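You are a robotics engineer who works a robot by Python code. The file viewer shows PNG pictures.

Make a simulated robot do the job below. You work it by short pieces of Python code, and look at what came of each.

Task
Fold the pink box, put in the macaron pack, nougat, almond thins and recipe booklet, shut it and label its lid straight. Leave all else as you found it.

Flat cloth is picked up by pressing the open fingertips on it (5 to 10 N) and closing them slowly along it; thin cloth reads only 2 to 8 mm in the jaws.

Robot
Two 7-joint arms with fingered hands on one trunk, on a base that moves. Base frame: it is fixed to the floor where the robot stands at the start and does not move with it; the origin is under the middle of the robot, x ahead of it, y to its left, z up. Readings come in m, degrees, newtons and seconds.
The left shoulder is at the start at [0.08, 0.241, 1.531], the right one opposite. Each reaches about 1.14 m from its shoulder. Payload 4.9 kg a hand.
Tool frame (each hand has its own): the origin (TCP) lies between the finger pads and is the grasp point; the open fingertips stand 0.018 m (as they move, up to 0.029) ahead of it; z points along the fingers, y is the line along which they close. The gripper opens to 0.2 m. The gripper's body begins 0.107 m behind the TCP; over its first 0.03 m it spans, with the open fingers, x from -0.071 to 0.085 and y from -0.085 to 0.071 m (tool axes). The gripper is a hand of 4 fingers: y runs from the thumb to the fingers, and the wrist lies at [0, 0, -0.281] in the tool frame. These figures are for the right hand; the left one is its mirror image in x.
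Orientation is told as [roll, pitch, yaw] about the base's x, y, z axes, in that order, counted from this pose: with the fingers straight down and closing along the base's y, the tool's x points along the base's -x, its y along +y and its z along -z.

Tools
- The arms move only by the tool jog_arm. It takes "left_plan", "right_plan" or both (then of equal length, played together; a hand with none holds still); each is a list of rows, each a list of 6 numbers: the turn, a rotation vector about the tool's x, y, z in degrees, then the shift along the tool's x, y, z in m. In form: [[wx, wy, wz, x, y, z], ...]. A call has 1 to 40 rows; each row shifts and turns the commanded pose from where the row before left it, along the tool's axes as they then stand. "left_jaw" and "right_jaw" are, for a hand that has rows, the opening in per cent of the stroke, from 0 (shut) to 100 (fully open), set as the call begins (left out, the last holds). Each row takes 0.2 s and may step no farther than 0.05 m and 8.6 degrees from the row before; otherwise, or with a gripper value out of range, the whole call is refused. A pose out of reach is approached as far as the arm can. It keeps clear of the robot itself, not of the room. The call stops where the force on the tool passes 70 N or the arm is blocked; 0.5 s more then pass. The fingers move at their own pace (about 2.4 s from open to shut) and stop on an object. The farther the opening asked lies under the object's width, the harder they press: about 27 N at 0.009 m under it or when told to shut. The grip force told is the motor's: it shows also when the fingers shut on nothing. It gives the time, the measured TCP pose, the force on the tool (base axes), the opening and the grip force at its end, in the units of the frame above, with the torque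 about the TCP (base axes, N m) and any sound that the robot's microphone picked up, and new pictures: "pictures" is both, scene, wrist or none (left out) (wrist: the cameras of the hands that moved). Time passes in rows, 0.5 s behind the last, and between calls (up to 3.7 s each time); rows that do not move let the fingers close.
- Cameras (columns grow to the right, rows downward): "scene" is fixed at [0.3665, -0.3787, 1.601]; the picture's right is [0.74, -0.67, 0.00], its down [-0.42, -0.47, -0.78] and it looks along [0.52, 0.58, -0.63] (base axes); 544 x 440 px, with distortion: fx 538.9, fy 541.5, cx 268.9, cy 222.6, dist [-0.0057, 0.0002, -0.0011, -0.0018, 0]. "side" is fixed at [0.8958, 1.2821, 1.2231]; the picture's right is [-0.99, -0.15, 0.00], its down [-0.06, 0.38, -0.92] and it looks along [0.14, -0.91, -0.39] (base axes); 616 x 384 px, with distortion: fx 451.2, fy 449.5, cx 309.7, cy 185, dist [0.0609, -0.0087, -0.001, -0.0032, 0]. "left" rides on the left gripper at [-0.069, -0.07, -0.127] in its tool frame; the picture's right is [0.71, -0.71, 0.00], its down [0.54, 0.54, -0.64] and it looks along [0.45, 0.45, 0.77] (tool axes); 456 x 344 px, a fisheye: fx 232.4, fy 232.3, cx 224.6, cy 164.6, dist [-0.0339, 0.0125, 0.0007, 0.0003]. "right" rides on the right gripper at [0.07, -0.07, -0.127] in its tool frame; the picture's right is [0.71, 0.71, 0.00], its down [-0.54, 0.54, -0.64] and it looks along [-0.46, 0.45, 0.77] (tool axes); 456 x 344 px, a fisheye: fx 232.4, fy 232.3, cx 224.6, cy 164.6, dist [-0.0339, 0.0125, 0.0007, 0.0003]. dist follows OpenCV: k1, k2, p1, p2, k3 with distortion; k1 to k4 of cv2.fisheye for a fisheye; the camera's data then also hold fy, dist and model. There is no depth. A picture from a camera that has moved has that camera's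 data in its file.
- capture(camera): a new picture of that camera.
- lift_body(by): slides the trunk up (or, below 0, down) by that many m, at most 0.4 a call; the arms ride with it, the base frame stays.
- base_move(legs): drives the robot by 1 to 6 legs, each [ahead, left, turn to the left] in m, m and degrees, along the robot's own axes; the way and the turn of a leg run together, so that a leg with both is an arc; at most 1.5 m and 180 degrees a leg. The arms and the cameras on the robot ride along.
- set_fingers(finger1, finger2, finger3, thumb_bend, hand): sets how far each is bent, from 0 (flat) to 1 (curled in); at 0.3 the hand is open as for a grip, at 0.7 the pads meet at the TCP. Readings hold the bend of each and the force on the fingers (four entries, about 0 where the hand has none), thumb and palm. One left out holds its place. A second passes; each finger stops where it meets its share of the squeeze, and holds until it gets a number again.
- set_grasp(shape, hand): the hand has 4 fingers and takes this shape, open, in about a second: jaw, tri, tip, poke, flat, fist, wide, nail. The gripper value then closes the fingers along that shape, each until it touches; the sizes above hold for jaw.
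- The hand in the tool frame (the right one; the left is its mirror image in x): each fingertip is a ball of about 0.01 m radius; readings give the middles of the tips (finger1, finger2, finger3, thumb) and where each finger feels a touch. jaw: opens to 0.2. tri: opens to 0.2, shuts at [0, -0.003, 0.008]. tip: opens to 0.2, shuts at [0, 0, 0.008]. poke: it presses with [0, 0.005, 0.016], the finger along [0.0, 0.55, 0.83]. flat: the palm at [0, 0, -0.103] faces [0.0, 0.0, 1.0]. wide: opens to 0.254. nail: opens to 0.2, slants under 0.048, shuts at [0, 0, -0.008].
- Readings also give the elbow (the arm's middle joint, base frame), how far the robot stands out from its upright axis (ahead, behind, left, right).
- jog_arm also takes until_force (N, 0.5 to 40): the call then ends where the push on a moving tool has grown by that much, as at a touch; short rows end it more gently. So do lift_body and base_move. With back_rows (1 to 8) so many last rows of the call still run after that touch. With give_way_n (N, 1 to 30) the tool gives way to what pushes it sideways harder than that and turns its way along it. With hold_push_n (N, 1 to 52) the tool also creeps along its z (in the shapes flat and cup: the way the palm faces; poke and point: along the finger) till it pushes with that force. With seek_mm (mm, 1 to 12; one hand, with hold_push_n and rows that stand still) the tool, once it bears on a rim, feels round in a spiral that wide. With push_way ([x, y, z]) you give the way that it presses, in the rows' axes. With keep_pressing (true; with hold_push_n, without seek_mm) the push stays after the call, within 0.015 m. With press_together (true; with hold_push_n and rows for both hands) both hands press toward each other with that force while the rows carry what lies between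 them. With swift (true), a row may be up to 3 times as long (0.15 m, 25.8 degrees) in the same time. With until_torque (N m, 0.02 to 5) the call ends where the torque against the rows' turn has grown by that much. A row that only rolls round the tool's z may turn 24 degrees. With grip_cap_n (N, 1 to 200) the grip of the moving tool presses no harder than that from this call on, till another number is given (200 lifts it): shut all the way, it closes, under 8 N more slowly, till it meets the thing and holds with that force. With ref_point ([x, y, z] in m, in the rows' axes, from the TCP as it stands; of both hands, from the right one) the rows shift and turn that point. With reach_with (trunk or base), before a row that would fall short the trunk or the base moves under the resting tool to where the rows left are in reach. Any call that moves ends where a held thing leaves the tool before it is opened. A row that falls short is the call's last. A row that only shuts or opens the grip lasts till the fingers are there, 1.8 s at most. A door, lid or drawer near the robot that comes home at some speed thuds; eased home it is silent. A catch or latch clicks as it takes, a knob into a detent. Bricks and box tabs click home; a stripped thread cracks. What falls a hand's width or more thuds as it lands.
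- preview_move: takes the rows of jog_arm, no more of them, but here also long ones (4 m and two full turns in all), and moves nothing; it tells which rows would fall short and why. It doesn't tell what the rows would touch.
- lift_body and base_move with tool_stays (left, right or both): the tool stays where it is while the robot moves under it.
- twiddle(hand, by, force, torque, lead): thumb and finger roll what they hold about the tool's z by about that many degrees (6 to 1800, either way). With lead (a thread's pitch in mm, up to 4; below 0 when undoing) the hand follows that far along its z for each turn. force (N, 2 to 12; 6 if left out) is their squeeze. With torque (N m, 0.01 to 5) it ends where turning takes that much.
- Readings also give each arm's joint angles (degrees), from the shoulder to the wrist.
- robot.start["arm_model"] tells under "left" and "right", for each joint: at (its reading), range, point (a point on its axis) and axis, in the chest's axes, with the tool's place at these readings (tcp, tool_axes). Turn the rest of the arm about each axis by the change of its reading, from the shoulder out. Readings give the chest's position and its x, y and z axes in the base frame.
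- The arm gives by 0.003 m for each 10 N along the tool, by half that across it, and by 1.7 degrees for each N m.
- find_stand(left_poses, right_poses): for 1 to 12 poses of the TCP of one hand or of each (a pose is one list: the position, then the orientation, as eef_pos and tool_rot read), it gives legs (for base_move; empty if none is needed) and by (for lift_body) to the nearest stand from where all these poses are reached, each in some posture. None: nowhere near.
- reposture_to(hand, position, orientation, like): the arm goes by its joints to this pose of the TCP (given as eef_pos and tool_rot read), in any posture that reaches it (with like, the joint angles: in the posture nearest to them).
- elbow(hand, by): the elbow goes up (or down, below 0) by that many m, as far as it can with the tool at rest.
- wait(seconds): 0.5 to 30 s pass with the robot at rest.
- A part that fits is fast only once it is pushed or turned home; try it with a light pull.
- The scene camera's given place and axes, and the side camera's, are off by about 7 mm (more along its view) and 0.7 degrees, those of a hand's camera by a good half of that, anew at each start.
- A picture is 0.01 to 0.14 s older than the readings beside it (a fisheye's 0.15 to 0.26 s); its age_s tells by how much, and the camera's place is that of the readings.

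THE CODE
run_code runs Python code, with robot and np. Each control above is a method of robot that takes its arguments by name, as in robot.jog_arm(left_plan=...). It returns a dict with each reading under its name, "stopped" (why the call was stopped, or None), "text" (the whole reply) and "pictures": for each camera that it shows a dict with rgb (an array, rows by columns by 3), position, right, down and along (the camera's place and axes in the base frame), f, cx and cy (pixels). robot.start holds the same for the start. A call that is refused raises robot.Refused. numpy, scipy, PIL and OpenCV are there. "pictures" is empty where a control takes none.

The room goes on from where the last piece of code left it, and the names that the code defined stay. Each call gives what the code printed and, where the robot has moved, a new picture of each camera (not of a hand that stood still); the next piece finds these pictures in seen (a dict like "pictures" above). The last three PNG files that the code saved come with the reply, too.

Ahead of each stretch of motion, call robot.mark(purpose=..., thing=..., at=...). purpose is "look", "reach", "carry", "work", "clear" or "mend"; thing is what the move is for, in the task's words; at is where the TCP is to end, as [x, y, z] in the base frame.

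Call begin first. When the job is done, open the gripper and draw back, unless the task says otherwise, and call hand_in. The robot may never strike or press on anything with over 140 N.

Request:
begin()

```text
The code runs in /workdir/runs/start0.
t: 0.0
left_eef_pos: [0.5527, 0.3912, 0.9389]
left_tool_rot: [0.0, 0.2, 0.0]
left_force: [-0.2, 0.1, 0.5]
left_torque: [0.01, 0.02, 0.0]
left_grip_width: 0.1995
left_finger_force: 0.0
left_shape: jaw
left_bend: [0.3, 0.3, 0.3, 0.3]
left_finger forces: [0.0, 0.1, 0.0, 0.0, 0.1, 0.0]
left_fingertips: [[-0.1104, -0.0002, 0.0077], [0.0, 0.1104, 0.0079], [0.1101, -0.0003, 0.0076], [0.0005, -0.1107, 0.0081]]
left_joint angles: [15.0, 7.4, 3.0, 106.5, -0.4, -113.7, 71.9]
left_elbow: [0.1738, 0.2703, 1.0952]
right_eef_pos: [0.6444, -0.2113, 0.9415]
right_tool_rot: [0.0, 0.1, 0.0]
right_force: [-0.2, -1.1, -0.3]
right_torque: [0.03, -0.04, -0.01]
right_grip_width: 0.1999
right_finger_force: 0.1
right_shape: jaw
right_bend: [0.3, 0.3, 0.3, 0.3]
right_finger forces: [0.0, 0.0, 0.0, 0.0, 0.0, 0.0]
right_fingertips: [[0.1091, 0.0005, 0.008], [-0.0009, 0.1089, 0.007], [-0.1091, -0.0006, 0.0078], [0.0002, -0.1097, 0.0079]]
right_joint angles: [46.3, 29.6, -68.6, 95.8, 28.5, -105.3, -62.3]
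right_elbow: [0.2717, -0.3823, 1.1457]
trunk travel left (down, up): [-0.549, 0.291]
robot x, y, heading: [-0.0009, 0.0009, 0.2]
stands out: [0.764, 0.3, 0.512, 0.469]
chest position: [0.0055, -0.002, 1.531]
chest axes: [[1.0, 0.0, -0.0036], [0.0, 1.0, 0.0], [0.0036, 0.0, 1.0]]
at 0 s; pictures: scene, right, left, side
```

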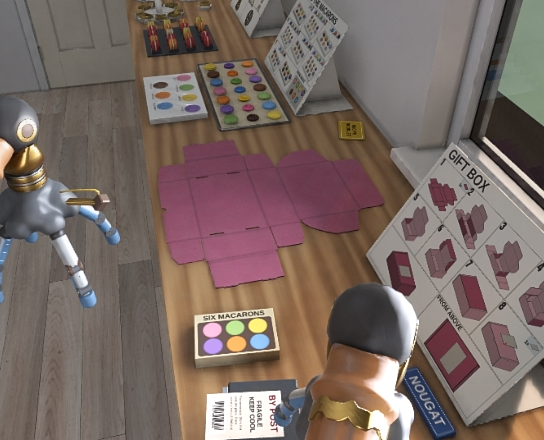

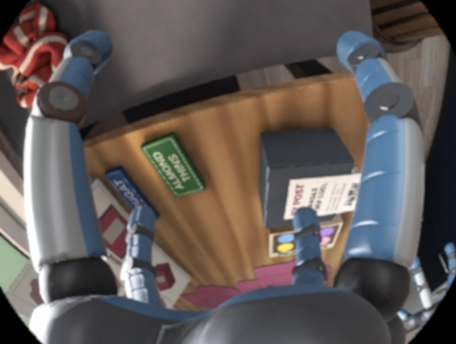

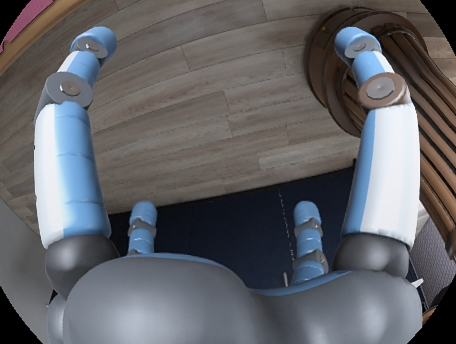

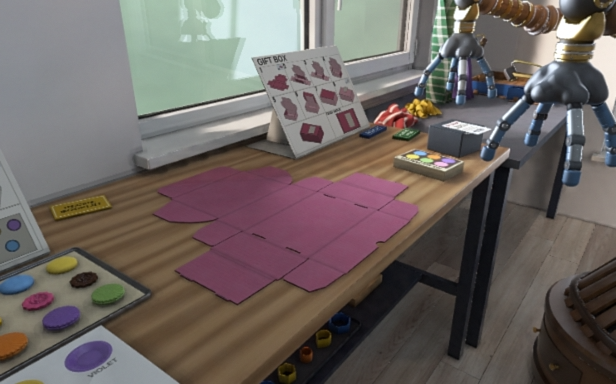

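```python
from PIL import Image
import cv2, os
print(os.getcwd(), os.listdir('.'))
print(robot.start.keys())
P=robot.start['pictures']
for k,v in P.items():
    print(k,{a:(b if a!='rgb' else b.shape) for a,b in v.items()})
def up(rgb,name,box=None,s=3):
    im=Image.fromarray(rgb)
    if box: im=im.crop(box)
    im=im.resize((int(im.width*s),int(im.height*s)),Image.LANCZOS); im.save(name)
up(P['scene']['rgb'],'a.png',(350,130,544,440),5)
up(P['scene']['rgb'],'b.png',(130,100,410,320),5)
up(P['side']['rgb'],'c.png',(130,30,520,330),4)
print(robot.start['arm_model'])
```

```text
/workdir/runs/start0 ['now.json', '.link', '.new', '.mark', '.shown', 'printed.txt', 'pics']
dict_keys(['stopped', 'text', 't', 'left_eef_pos', 'left_tool_rot', 'left_force', 'left_torque', 'left_grip_width', 'left_finger_force', 'left_shape', 'left_bend', 'left_finger forces', 'left_fingertips', 'left_joint angles', 'left_elbow', 'right_eef_pos', 'right_tool_rot', 'right_force', 'right_torque', 'right_grip_width', 'right_finger_force', 'right_shape', 'right_bend', 'right_finger forces', 'right_fingertips', 'right_joint angles', 'right_elbow', 'trunk travel left (down, up)', 'robot x, y, heading', 'stands out', 'chest position', 'chest axes', 'pictures', 'arm_model'])
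scene {'position': array([ 0.3665, -0.3787,  1.601 ]), 'right': array([ 0.7427, -0.6696,  0.    ]), 'down': array([-0.4194, -0.4652, -0.7795]), 'along': array([ 0.522 ,  0.579 , -0.6264]), 'f': 538.9, 'cx': 268.9, 'cy': 222.6, 'fy': 541.5, 'dist': array([-0.0057,  0.0002, -0.0011, -0.0018,  0.    ]), 'model': 'radial', 'age_s': 0.082, 'rgb': (440, 544, 3)}
right {'position': array([ 0.5748, -0.2798,  1.0688]), 'right': array([-0.7072,  0.707 , -0.001 ]), 'down': array([0.5417, 0.5428, 0.6418]), 'along': array([ 0.4543,  0.4534, -0.7668]), 'f': 232.4, 'cx': 224.6, 'cy': 164.6, 'fy': 232.3, 'dist': array([-0.0339,  0.0125,  0.0007,  0.0003]), 'model': 'fisheye', 'age_s': 0.211, 'rgb': (344, 456, 3)}
left {'position': array([0.6228, 0.3212, 1.0664]), 'right': array([-0.7082, -0.706 , -0.0012]), 'down': array([-0.5408,  0.5414,  0.6438]), 'along': array([-0.4538,  0.4566, -0.7652]), 'f': 232.4, 'cx': 224.6, 'cy': 164.6, 'fy': 232.3, 'dist': array([-0.0339,  0.0125,  0.0007,  0.0003]), 'model': 'fisheye', 'age_s': 0.211, 'rgb': (344, 456, 3)}
side {'position': array([0.8958, 1.2821, 1.2231]), 'right': array([-0.9882, -0.1535,  0.    ]), 'down': array([-0.0592,  0.3812, -0.9226]), 'along': array([ 0.1416, -0.9117, -0.3858]), 'f': 451.2, 'cx': 309.7, 'cy': 185.0, 'fy': 449.5, 'dist': array([ 0.0609, -0.0087, -0.001 , -0.0032,  0.    ]), 'model': 'radial', 'age_s': 0.124, 'rgb': (384, 616, 3)}
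{'left': {'at': [14.98, 7.38, 2.98, 106.46, -0.37, -113.68, 71.91], 'range': [[-107.0, 107.0], [-66.0, 124.0], [-147.0, 147.0], [2.0, 147.0], [-164.0, 164.0], [-115.0, 115.0], [-172.0, 172.0]], 'point': [[0.074, 0.2409, 0.1107], [0.0744, 0.2409, 0.0004], [0.0915, 0.2453, -0.1326], [0.1705, 0.2684, -0.4374], [0.3013, 0.3109, -0.4214], [0.545, 0.3907, -0.3072], [0.5454, 0.3907, -0.3772]], 'axis': [[-0.0036, 0.0, 1.0], [0.2585, -0.966, 0.0009], [-0.1277, -0.0332, 0.9913], [0.308, -0.9513, 0.0078], [-0.868, -0.2844, -0.4071], [0.3105, -0.9506, 0.0019], [-0.0062, 0.0, 1.0]], 'slides': [False, False, False, False, False, False, False], 'tcp': [0.5467, 0.3907, -0.5879], 'tool_axes': [[-1.0, 0.0, -0.0062], [0.0, 1.0, 0.0], [0.0062, 0.0, -1.0]]}, 'right': {'at': [46.28, 29.65, -68.64, 95.78, 28.47, -105.34, -62.27], 'range': [[-107.0, 107.0], [-66.0, 124.0], [-147.0, 147.0], [2.0, 147.0], [-164.0, 164.0], [-115.0, 115.0], [-172.0, 172.0]], 'point': [[0.074, -0.241, 0.1107], [0.0744, -0.241, 0.0004], [0.1207, -0.2889, -0.116], [0.2656, -0.3837, -0.3801], [0.3961, -0.3374, -0.3794], [0.6352, -0.2114, -0.3037], [0.6357, -0.2114, -0.3737]], 'axis': [[0.0036, 0.0, -1.0], [-0.7227, -0.6911, -0.0027], [0.345, -0.3575, -0.8678], [0.2945, -0.8367, 0.4617], [0.8519, 0.4488, 0.2699], [0.4653, -0.8851, 0.0031], [0.0064, -0.0001, -1.0]], 'slides': [False, False, False, False, False, False, False], 'tcp': [0.637, -0.2114, -0.5844], 'tool_axes': [[-1.0, 0.0, -0.0064], [0.0, 1.0, -0.0001], [0.0064, -0.0001, -1.0]]}}
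at 0 s; pictures: a.png, b.png, c.png
```

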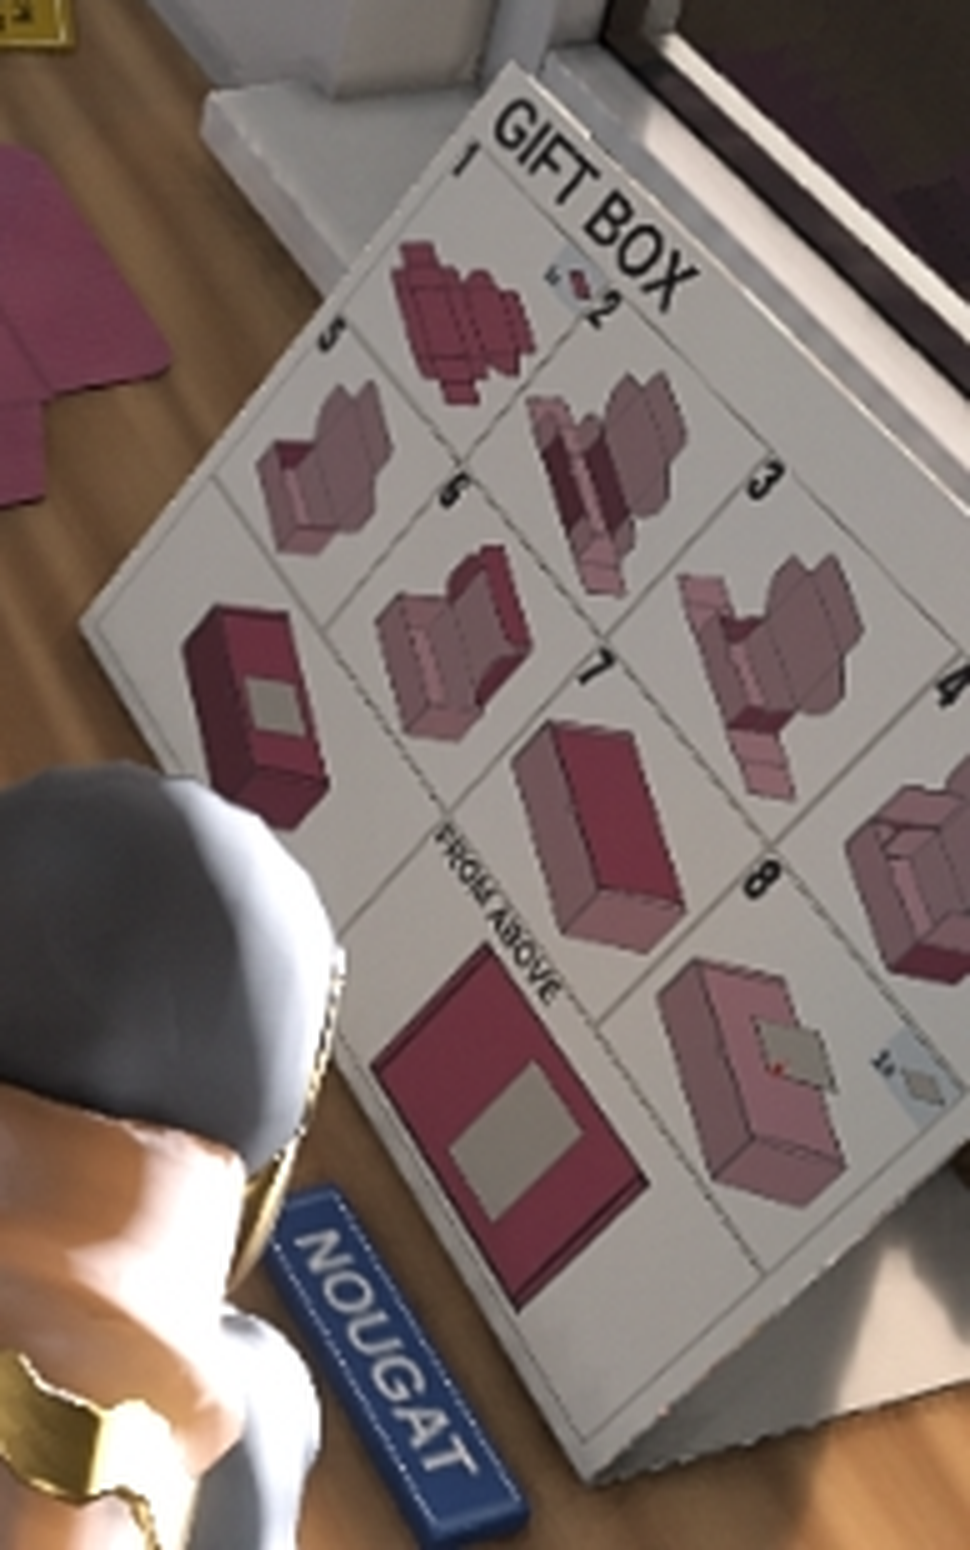

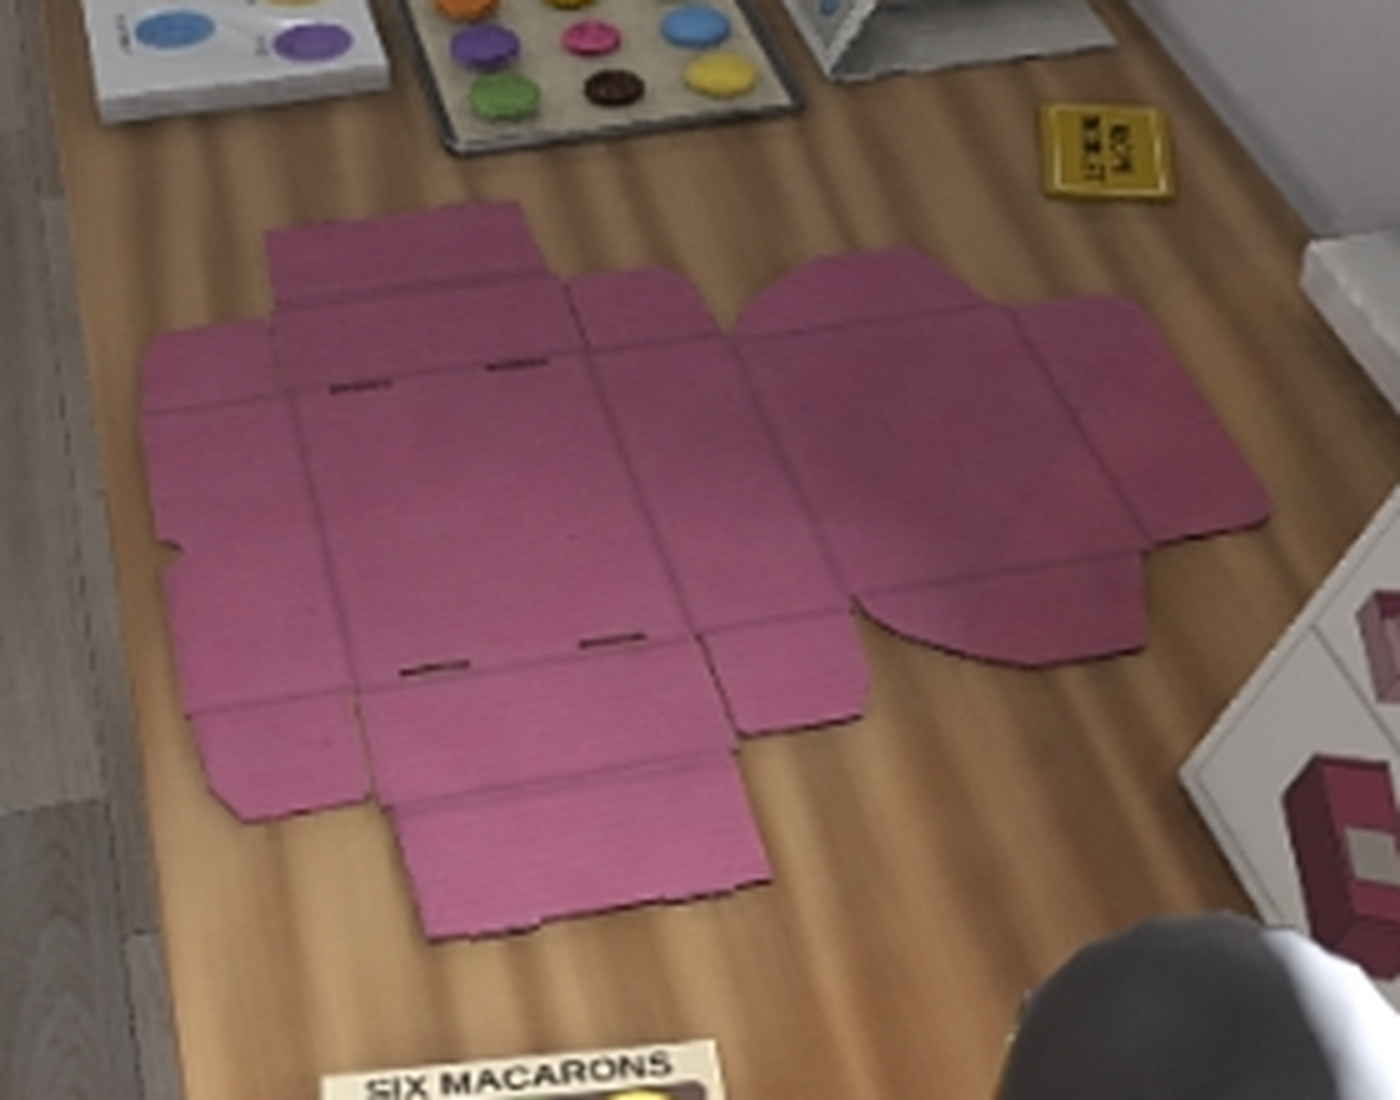

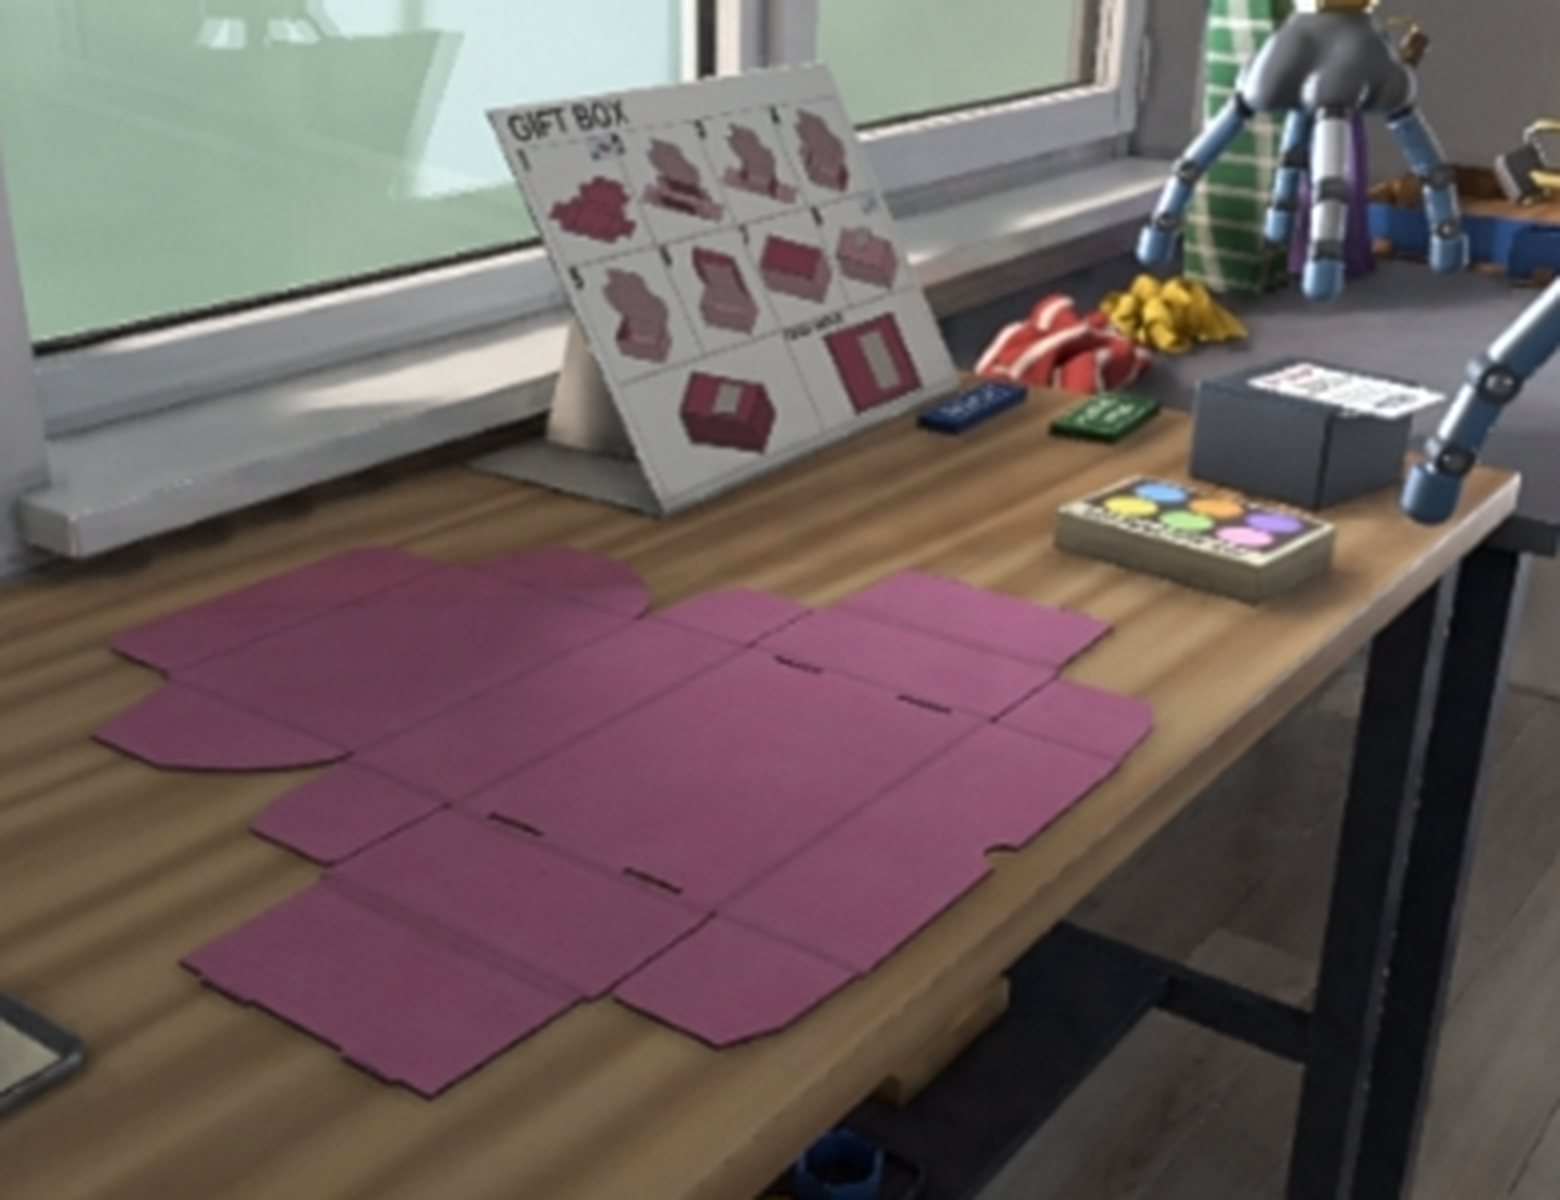

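```python
def cap(cam):
    r=robot.capture(camera=cam)
    return r['pictures'][cam]
def capavg(cam,n=8):
    ps=[cap(cam) for _ in range(n)]
    p=dict(ps[-1]); p['rgb']=np.clip(np.mean([q['rgb'].astype(float) for q in ps],0)+.5,0,255).astype(np.uint8)
    return p
def KD(p):
    return np.array([[p['f'],0,p['cx']],[0,p.get('fy',p['f']),p['cy']],[0,0,1.]]),np.array(p['dist'],float)
def Rcam(p): return np.array([p['right'],p['down'],p['along']],float)
def ray(p,uv):
    K,D=KD(p); a=np.array(uv,float).reshape(-1,1,2)
    n=(cv2.fisheye.undistortPoints(a,K,D) if p['model']=='fisheye' else cv2.undistortPoints(a,K,D)).reshape(-1,2)
    d=np.c_[n,np.ones(len(n))]@Rcam(p); d/=np.linalg.norm(d,axis=1)[:,None]
    return d if np.ndim(uv)>1 else d[0]
def proj(p,X):
    K,D=KD(p); Xc=(np.array(X,float).reshape(-1,3)-p['position'])@Rcam(p).T
    if p['model']=='fisheye':
        r=np.hypot(Xc[:,0],Xc[:,1]); th=np.arctan2(r,Xc[:,2]); td=th*(1+D[0]*th**2+D[1]*th**4+D[2]*th**6+D[3]*th**8)
        uv=np.c_[K[0,0]*td*Xc[:,0]/np.maximum(r,1e-9)+K[0,2],K[1,1]*td*Xc[:,1]/np.maximum(r,1e-9)+K[1,2]]
    else: uv=cv2.projectPoints(Xc,np.zeros(3),np.zeros(3),K,D)[0].reshape(-1,2)
    return uv if np.ndim(X)>1 else uv[0]
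def onz(p,uv,z):
    d=ray(p,uv); t=(z-p['position'][2])/d[...,2]
    return p['position']+d*np.asarray(t)[...,None]
def tri(obs):
    A=np.zeros((3,3));b=np.zeros(3)
    for p,uv in obs:
        d=ray(p,uv);M=np.eye(3)-np.outer(d,d);A+=M;b+=M@p['position']
    X=np.linalg.solve(A,b)
    return X,[float(np.linalg.norm(np.cross(X-p['position'],ray(p,uv)))) for p,uv in obs]
np.set_printoptions(precision=4,suppress=True,linewidth=160)
S0=capavg('scene');D0=capavg('side');R0=capavg('right');L0=capavg('left')
print(robot.capture(camera='scene')['text'])
fb=lambda x,y:(130+(x+.5)/5-.5,100+(y+.5)/5-.5)
fc=lambda x,y:(130+(x+.5)/4-.5,30+(y+.5)/4-.5)
pairs={'FR':((358,690),(993,720)),'BR':((697,634),(750,647)),'FL':((290,394),(714,912)),'BL':((587,349),(449,804)),
'lidR':((853,600),(642,617)),'lidL':((735,338),(352,754)),'tuckR':((1150,545),(440,565)),'tuckL':((1010,307),(165,675)),
'inRF':((430,941),(1112,627)),'inLF':((265,232),(432,1097)),'inLB':((520,201),(181,964)),'inRB':((772,880),(905,570)),
'slot1':((435,668),(924,704)),'slot2':((612,640),(798,664)),'slot3':((361,386),(652,881)),'slot4':((517,365),(516,824))}
for k,(a,b) in pairs.items():
    print(k,*tri([(S0,fb(*a)),(D0,fc(*b))]))
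up(S0['rgb'],'a.png',None,3);up(D0['rgb'],'b.png',None,2.5);up(R0['rgb'],'c.png',None,3)
```

```text
taken
FR [0.8816 0.4175 0.8083] [0.0042180569217684155, 0.004218056921768454]
BR [1.0215 0.3439 0.8092] [0.00346525513697012, 0.0034652551369700104]
FL [0.9958 0.6311 0.8108] [0.00449769442097412, 0.004497694420974166]
BL [1.1351 0.5579 0.8127] [0.003179246371268375, 0.003179246371268574]
lidR [1.0913 0.312  0.8106] [0.002830797866455617, 0.002830797866455561]
lidL [1.1995 0.5127 0.8124] [0.0019015933268320597, 0.001901593326832306]
tuckR [1.233  0.2483 0.8094] [0.004996759527315902, 0.004996759527316044]
tuckL [1.3323 0.4356 0.8119] [0.0018490360079231128, 0.0018490360079235287]
inRF [0.8126 0.2727 0.8051] [0.005627912729133425, 0.005627912729133499]
inLF [1.0767 0.7711 0.813 ] [0.0032801565424749623, 0.003280156542475522]
inLB [1.204  0.7011 0.8124] [0.0013697078348678085, 0.0013697078348676684]
inRB [0.9397 0.2038 0.8072] [0.00530403708266307, 0.005304037082663209]
slot1 [0.9176 0.4061 0.8091] [0.005022275966255791, 0.005022275966255507]
slot2 [0.9902 0.3667 0.81  ] [0.004726122556411169, 0.004726122556410976]
slot3 [1.0267 0.6114 0.8117] [0.0041616419097852695, 0.004161641909785164]
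slot4 [1.0987 0.5716 0.8123] [0.0036431442605290207, 0.0036431442605294084]
at 0 s; pictures: a.png, b.png, c.png
```

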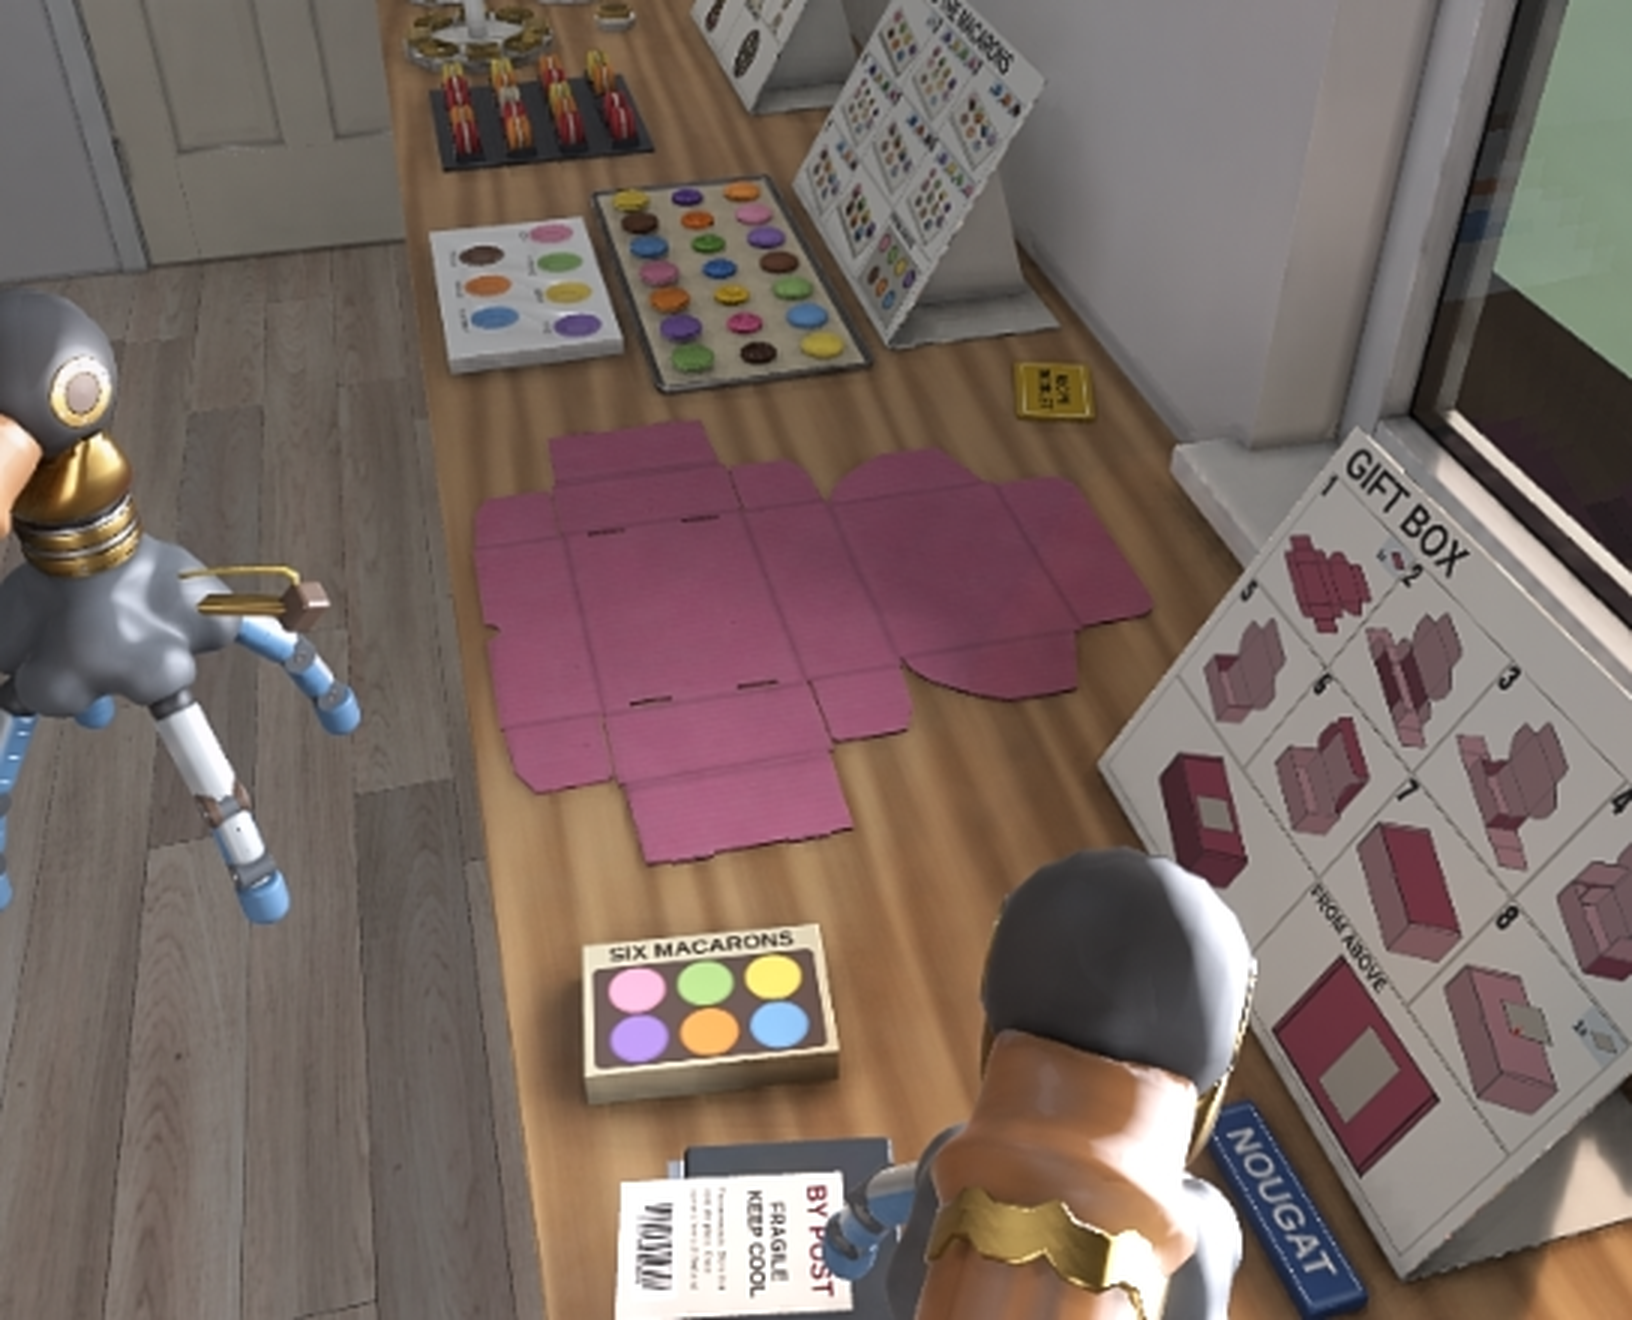

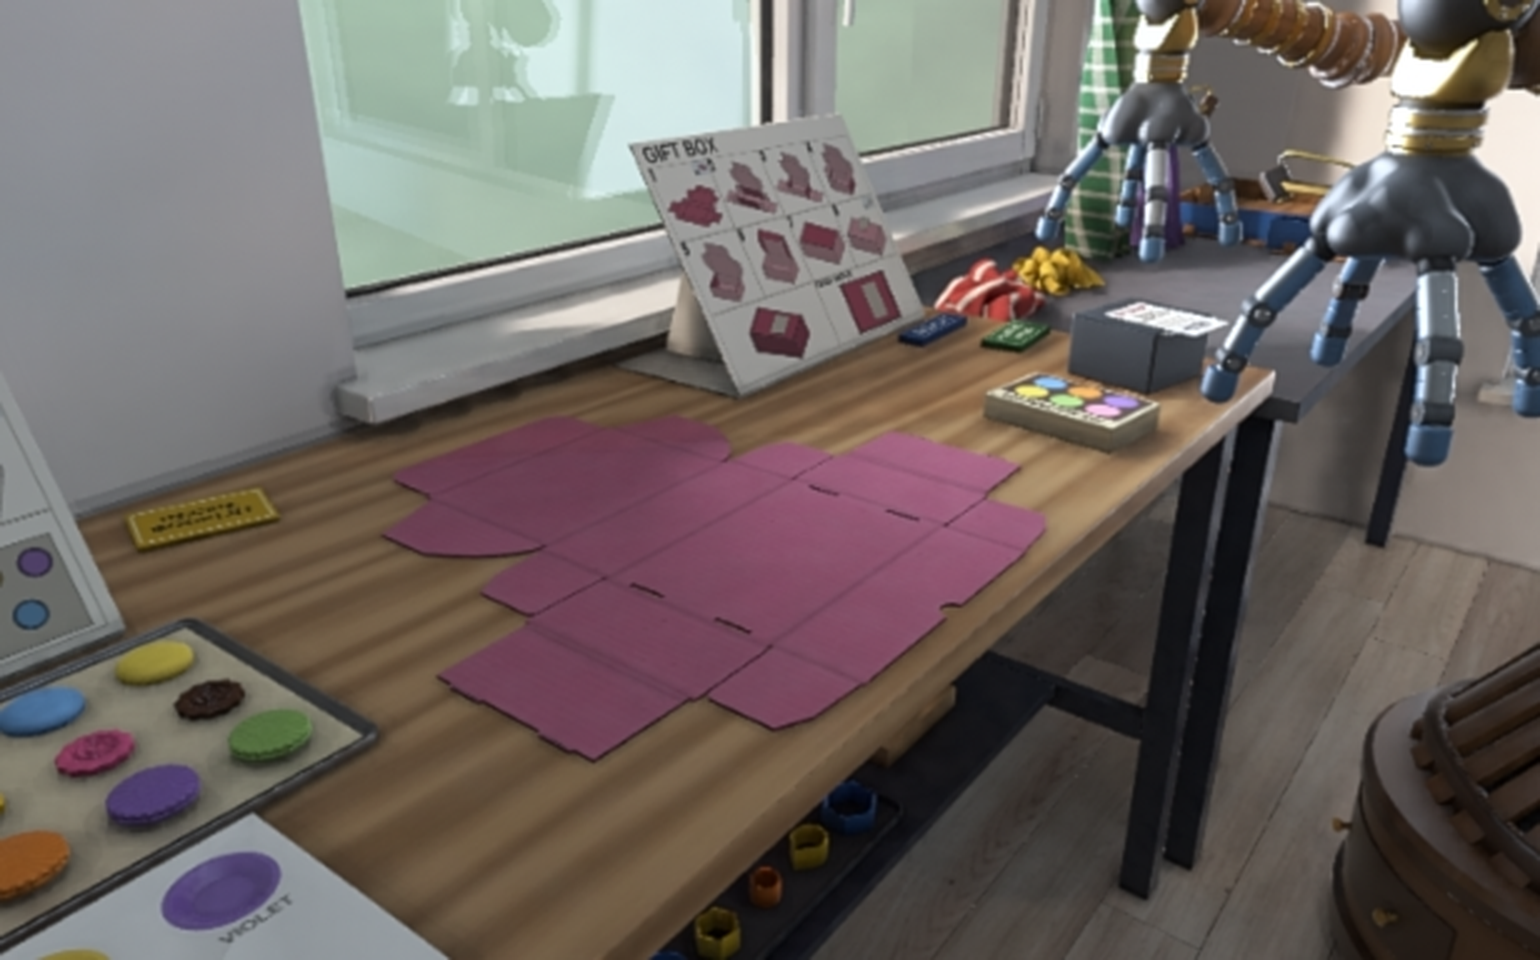

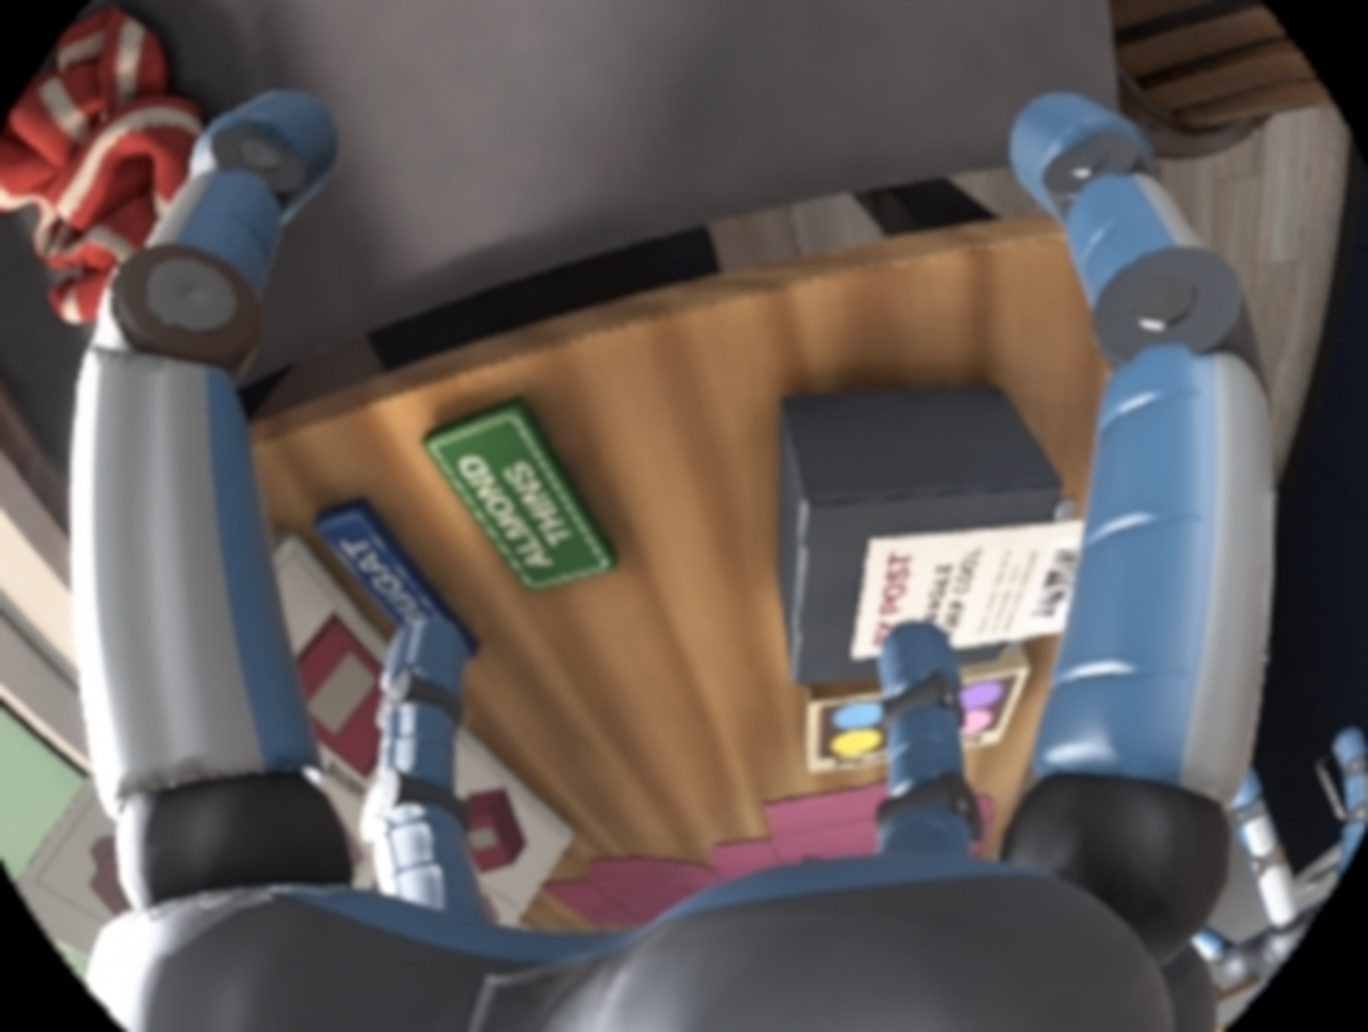

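```python
from scipy.spatial.transform import Rotation as Rot
TH=np.radians(-28.0); O=np.array([1.008,0.488,0.81])
def frame(th): return np.array([[np.cos(th),np.sin(th),0],[-np.sin(th),np.cos(th),0],[0,0,1.]])
F=frame(TH)
def W(q): return O+np.array(q,float)@F
def Tb(X): return (np.array(X,float)-O)@F.T
def ortho(p,ur,vr,z=0,res=0.001,name=None,grid=0.05,interp=cv2.INTER_CUBIC):
    # picture: up = +u, left = +v
    us=np.arange(ur[1],ur[0],-res); vs=np.arange(vr[1],vr[0],-res)
    VV,UU=np.meshgrid(vs,us); X=W(np.c_[UU.ravel(),VV.ravel(),np.full(UU.size,z)])
    uv=proj(p,X).astype(np.float32).reshape(len(us),len(vs),2)
    im=cv2.remap(p['rgb'],uv[...,0],uv[...,1],interp)
    if grid:
        ov=im.copy()
        for u in np.arange(np.ceil(ur[0]/grid)*grid,ur[1],grid):
            y=int(round((ur[1]-u)/res)); cv2.line(ov,(0,y),(im.shape[1],y),(255,255,255),1)
        for v in np.arange(np.ceil(vr[0]/grid)*grid,vr[1],grid):
            x=int(round((vr[1]-v)/res)); cv2.line(ov,(x,0),(x,im.shape[0]),(255,255,255),1)
        im=cv2.addWeighted(im,.75,ov,.25,0)
        for u in np.arange(np.ceil(ur[0]/grid)*grid,ur[1],grid):
            y=int(round((ur[1]-u)/res)); cv2.putText(im,'%.2f'%u,(2,y-2),0,.45,(255,255,0),1,cv2.LINE_AA)
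        for v in np.arange(np.ceil(vr[0]/grid)*grid,vr[1],grid):
            x=int(round((vr[1]-v)/res)); cv2.putText(im,'%.2f'%v,(x+2,12),0,.45,(255,255,0),1,cv2.LINE_AA)
    if name: Image.fromarray(im).save(name)
    return im
ortho(S0,(-.25,.5),(-.35,.35),res=.0005,name='a.png');ortho(D0,(-.25,.5),(-.35,.35),res=.0005,name='b.png')
ortho(S0,(-.3,.6),(-.95,.6),res=.001,name='c.png',grid=.1)
print(Tb([0,0,0]))
```

```text
[-0.6609 -0.9041 -0.81  ]
at 0 s; pictures: a.png, b.png, c.png
```

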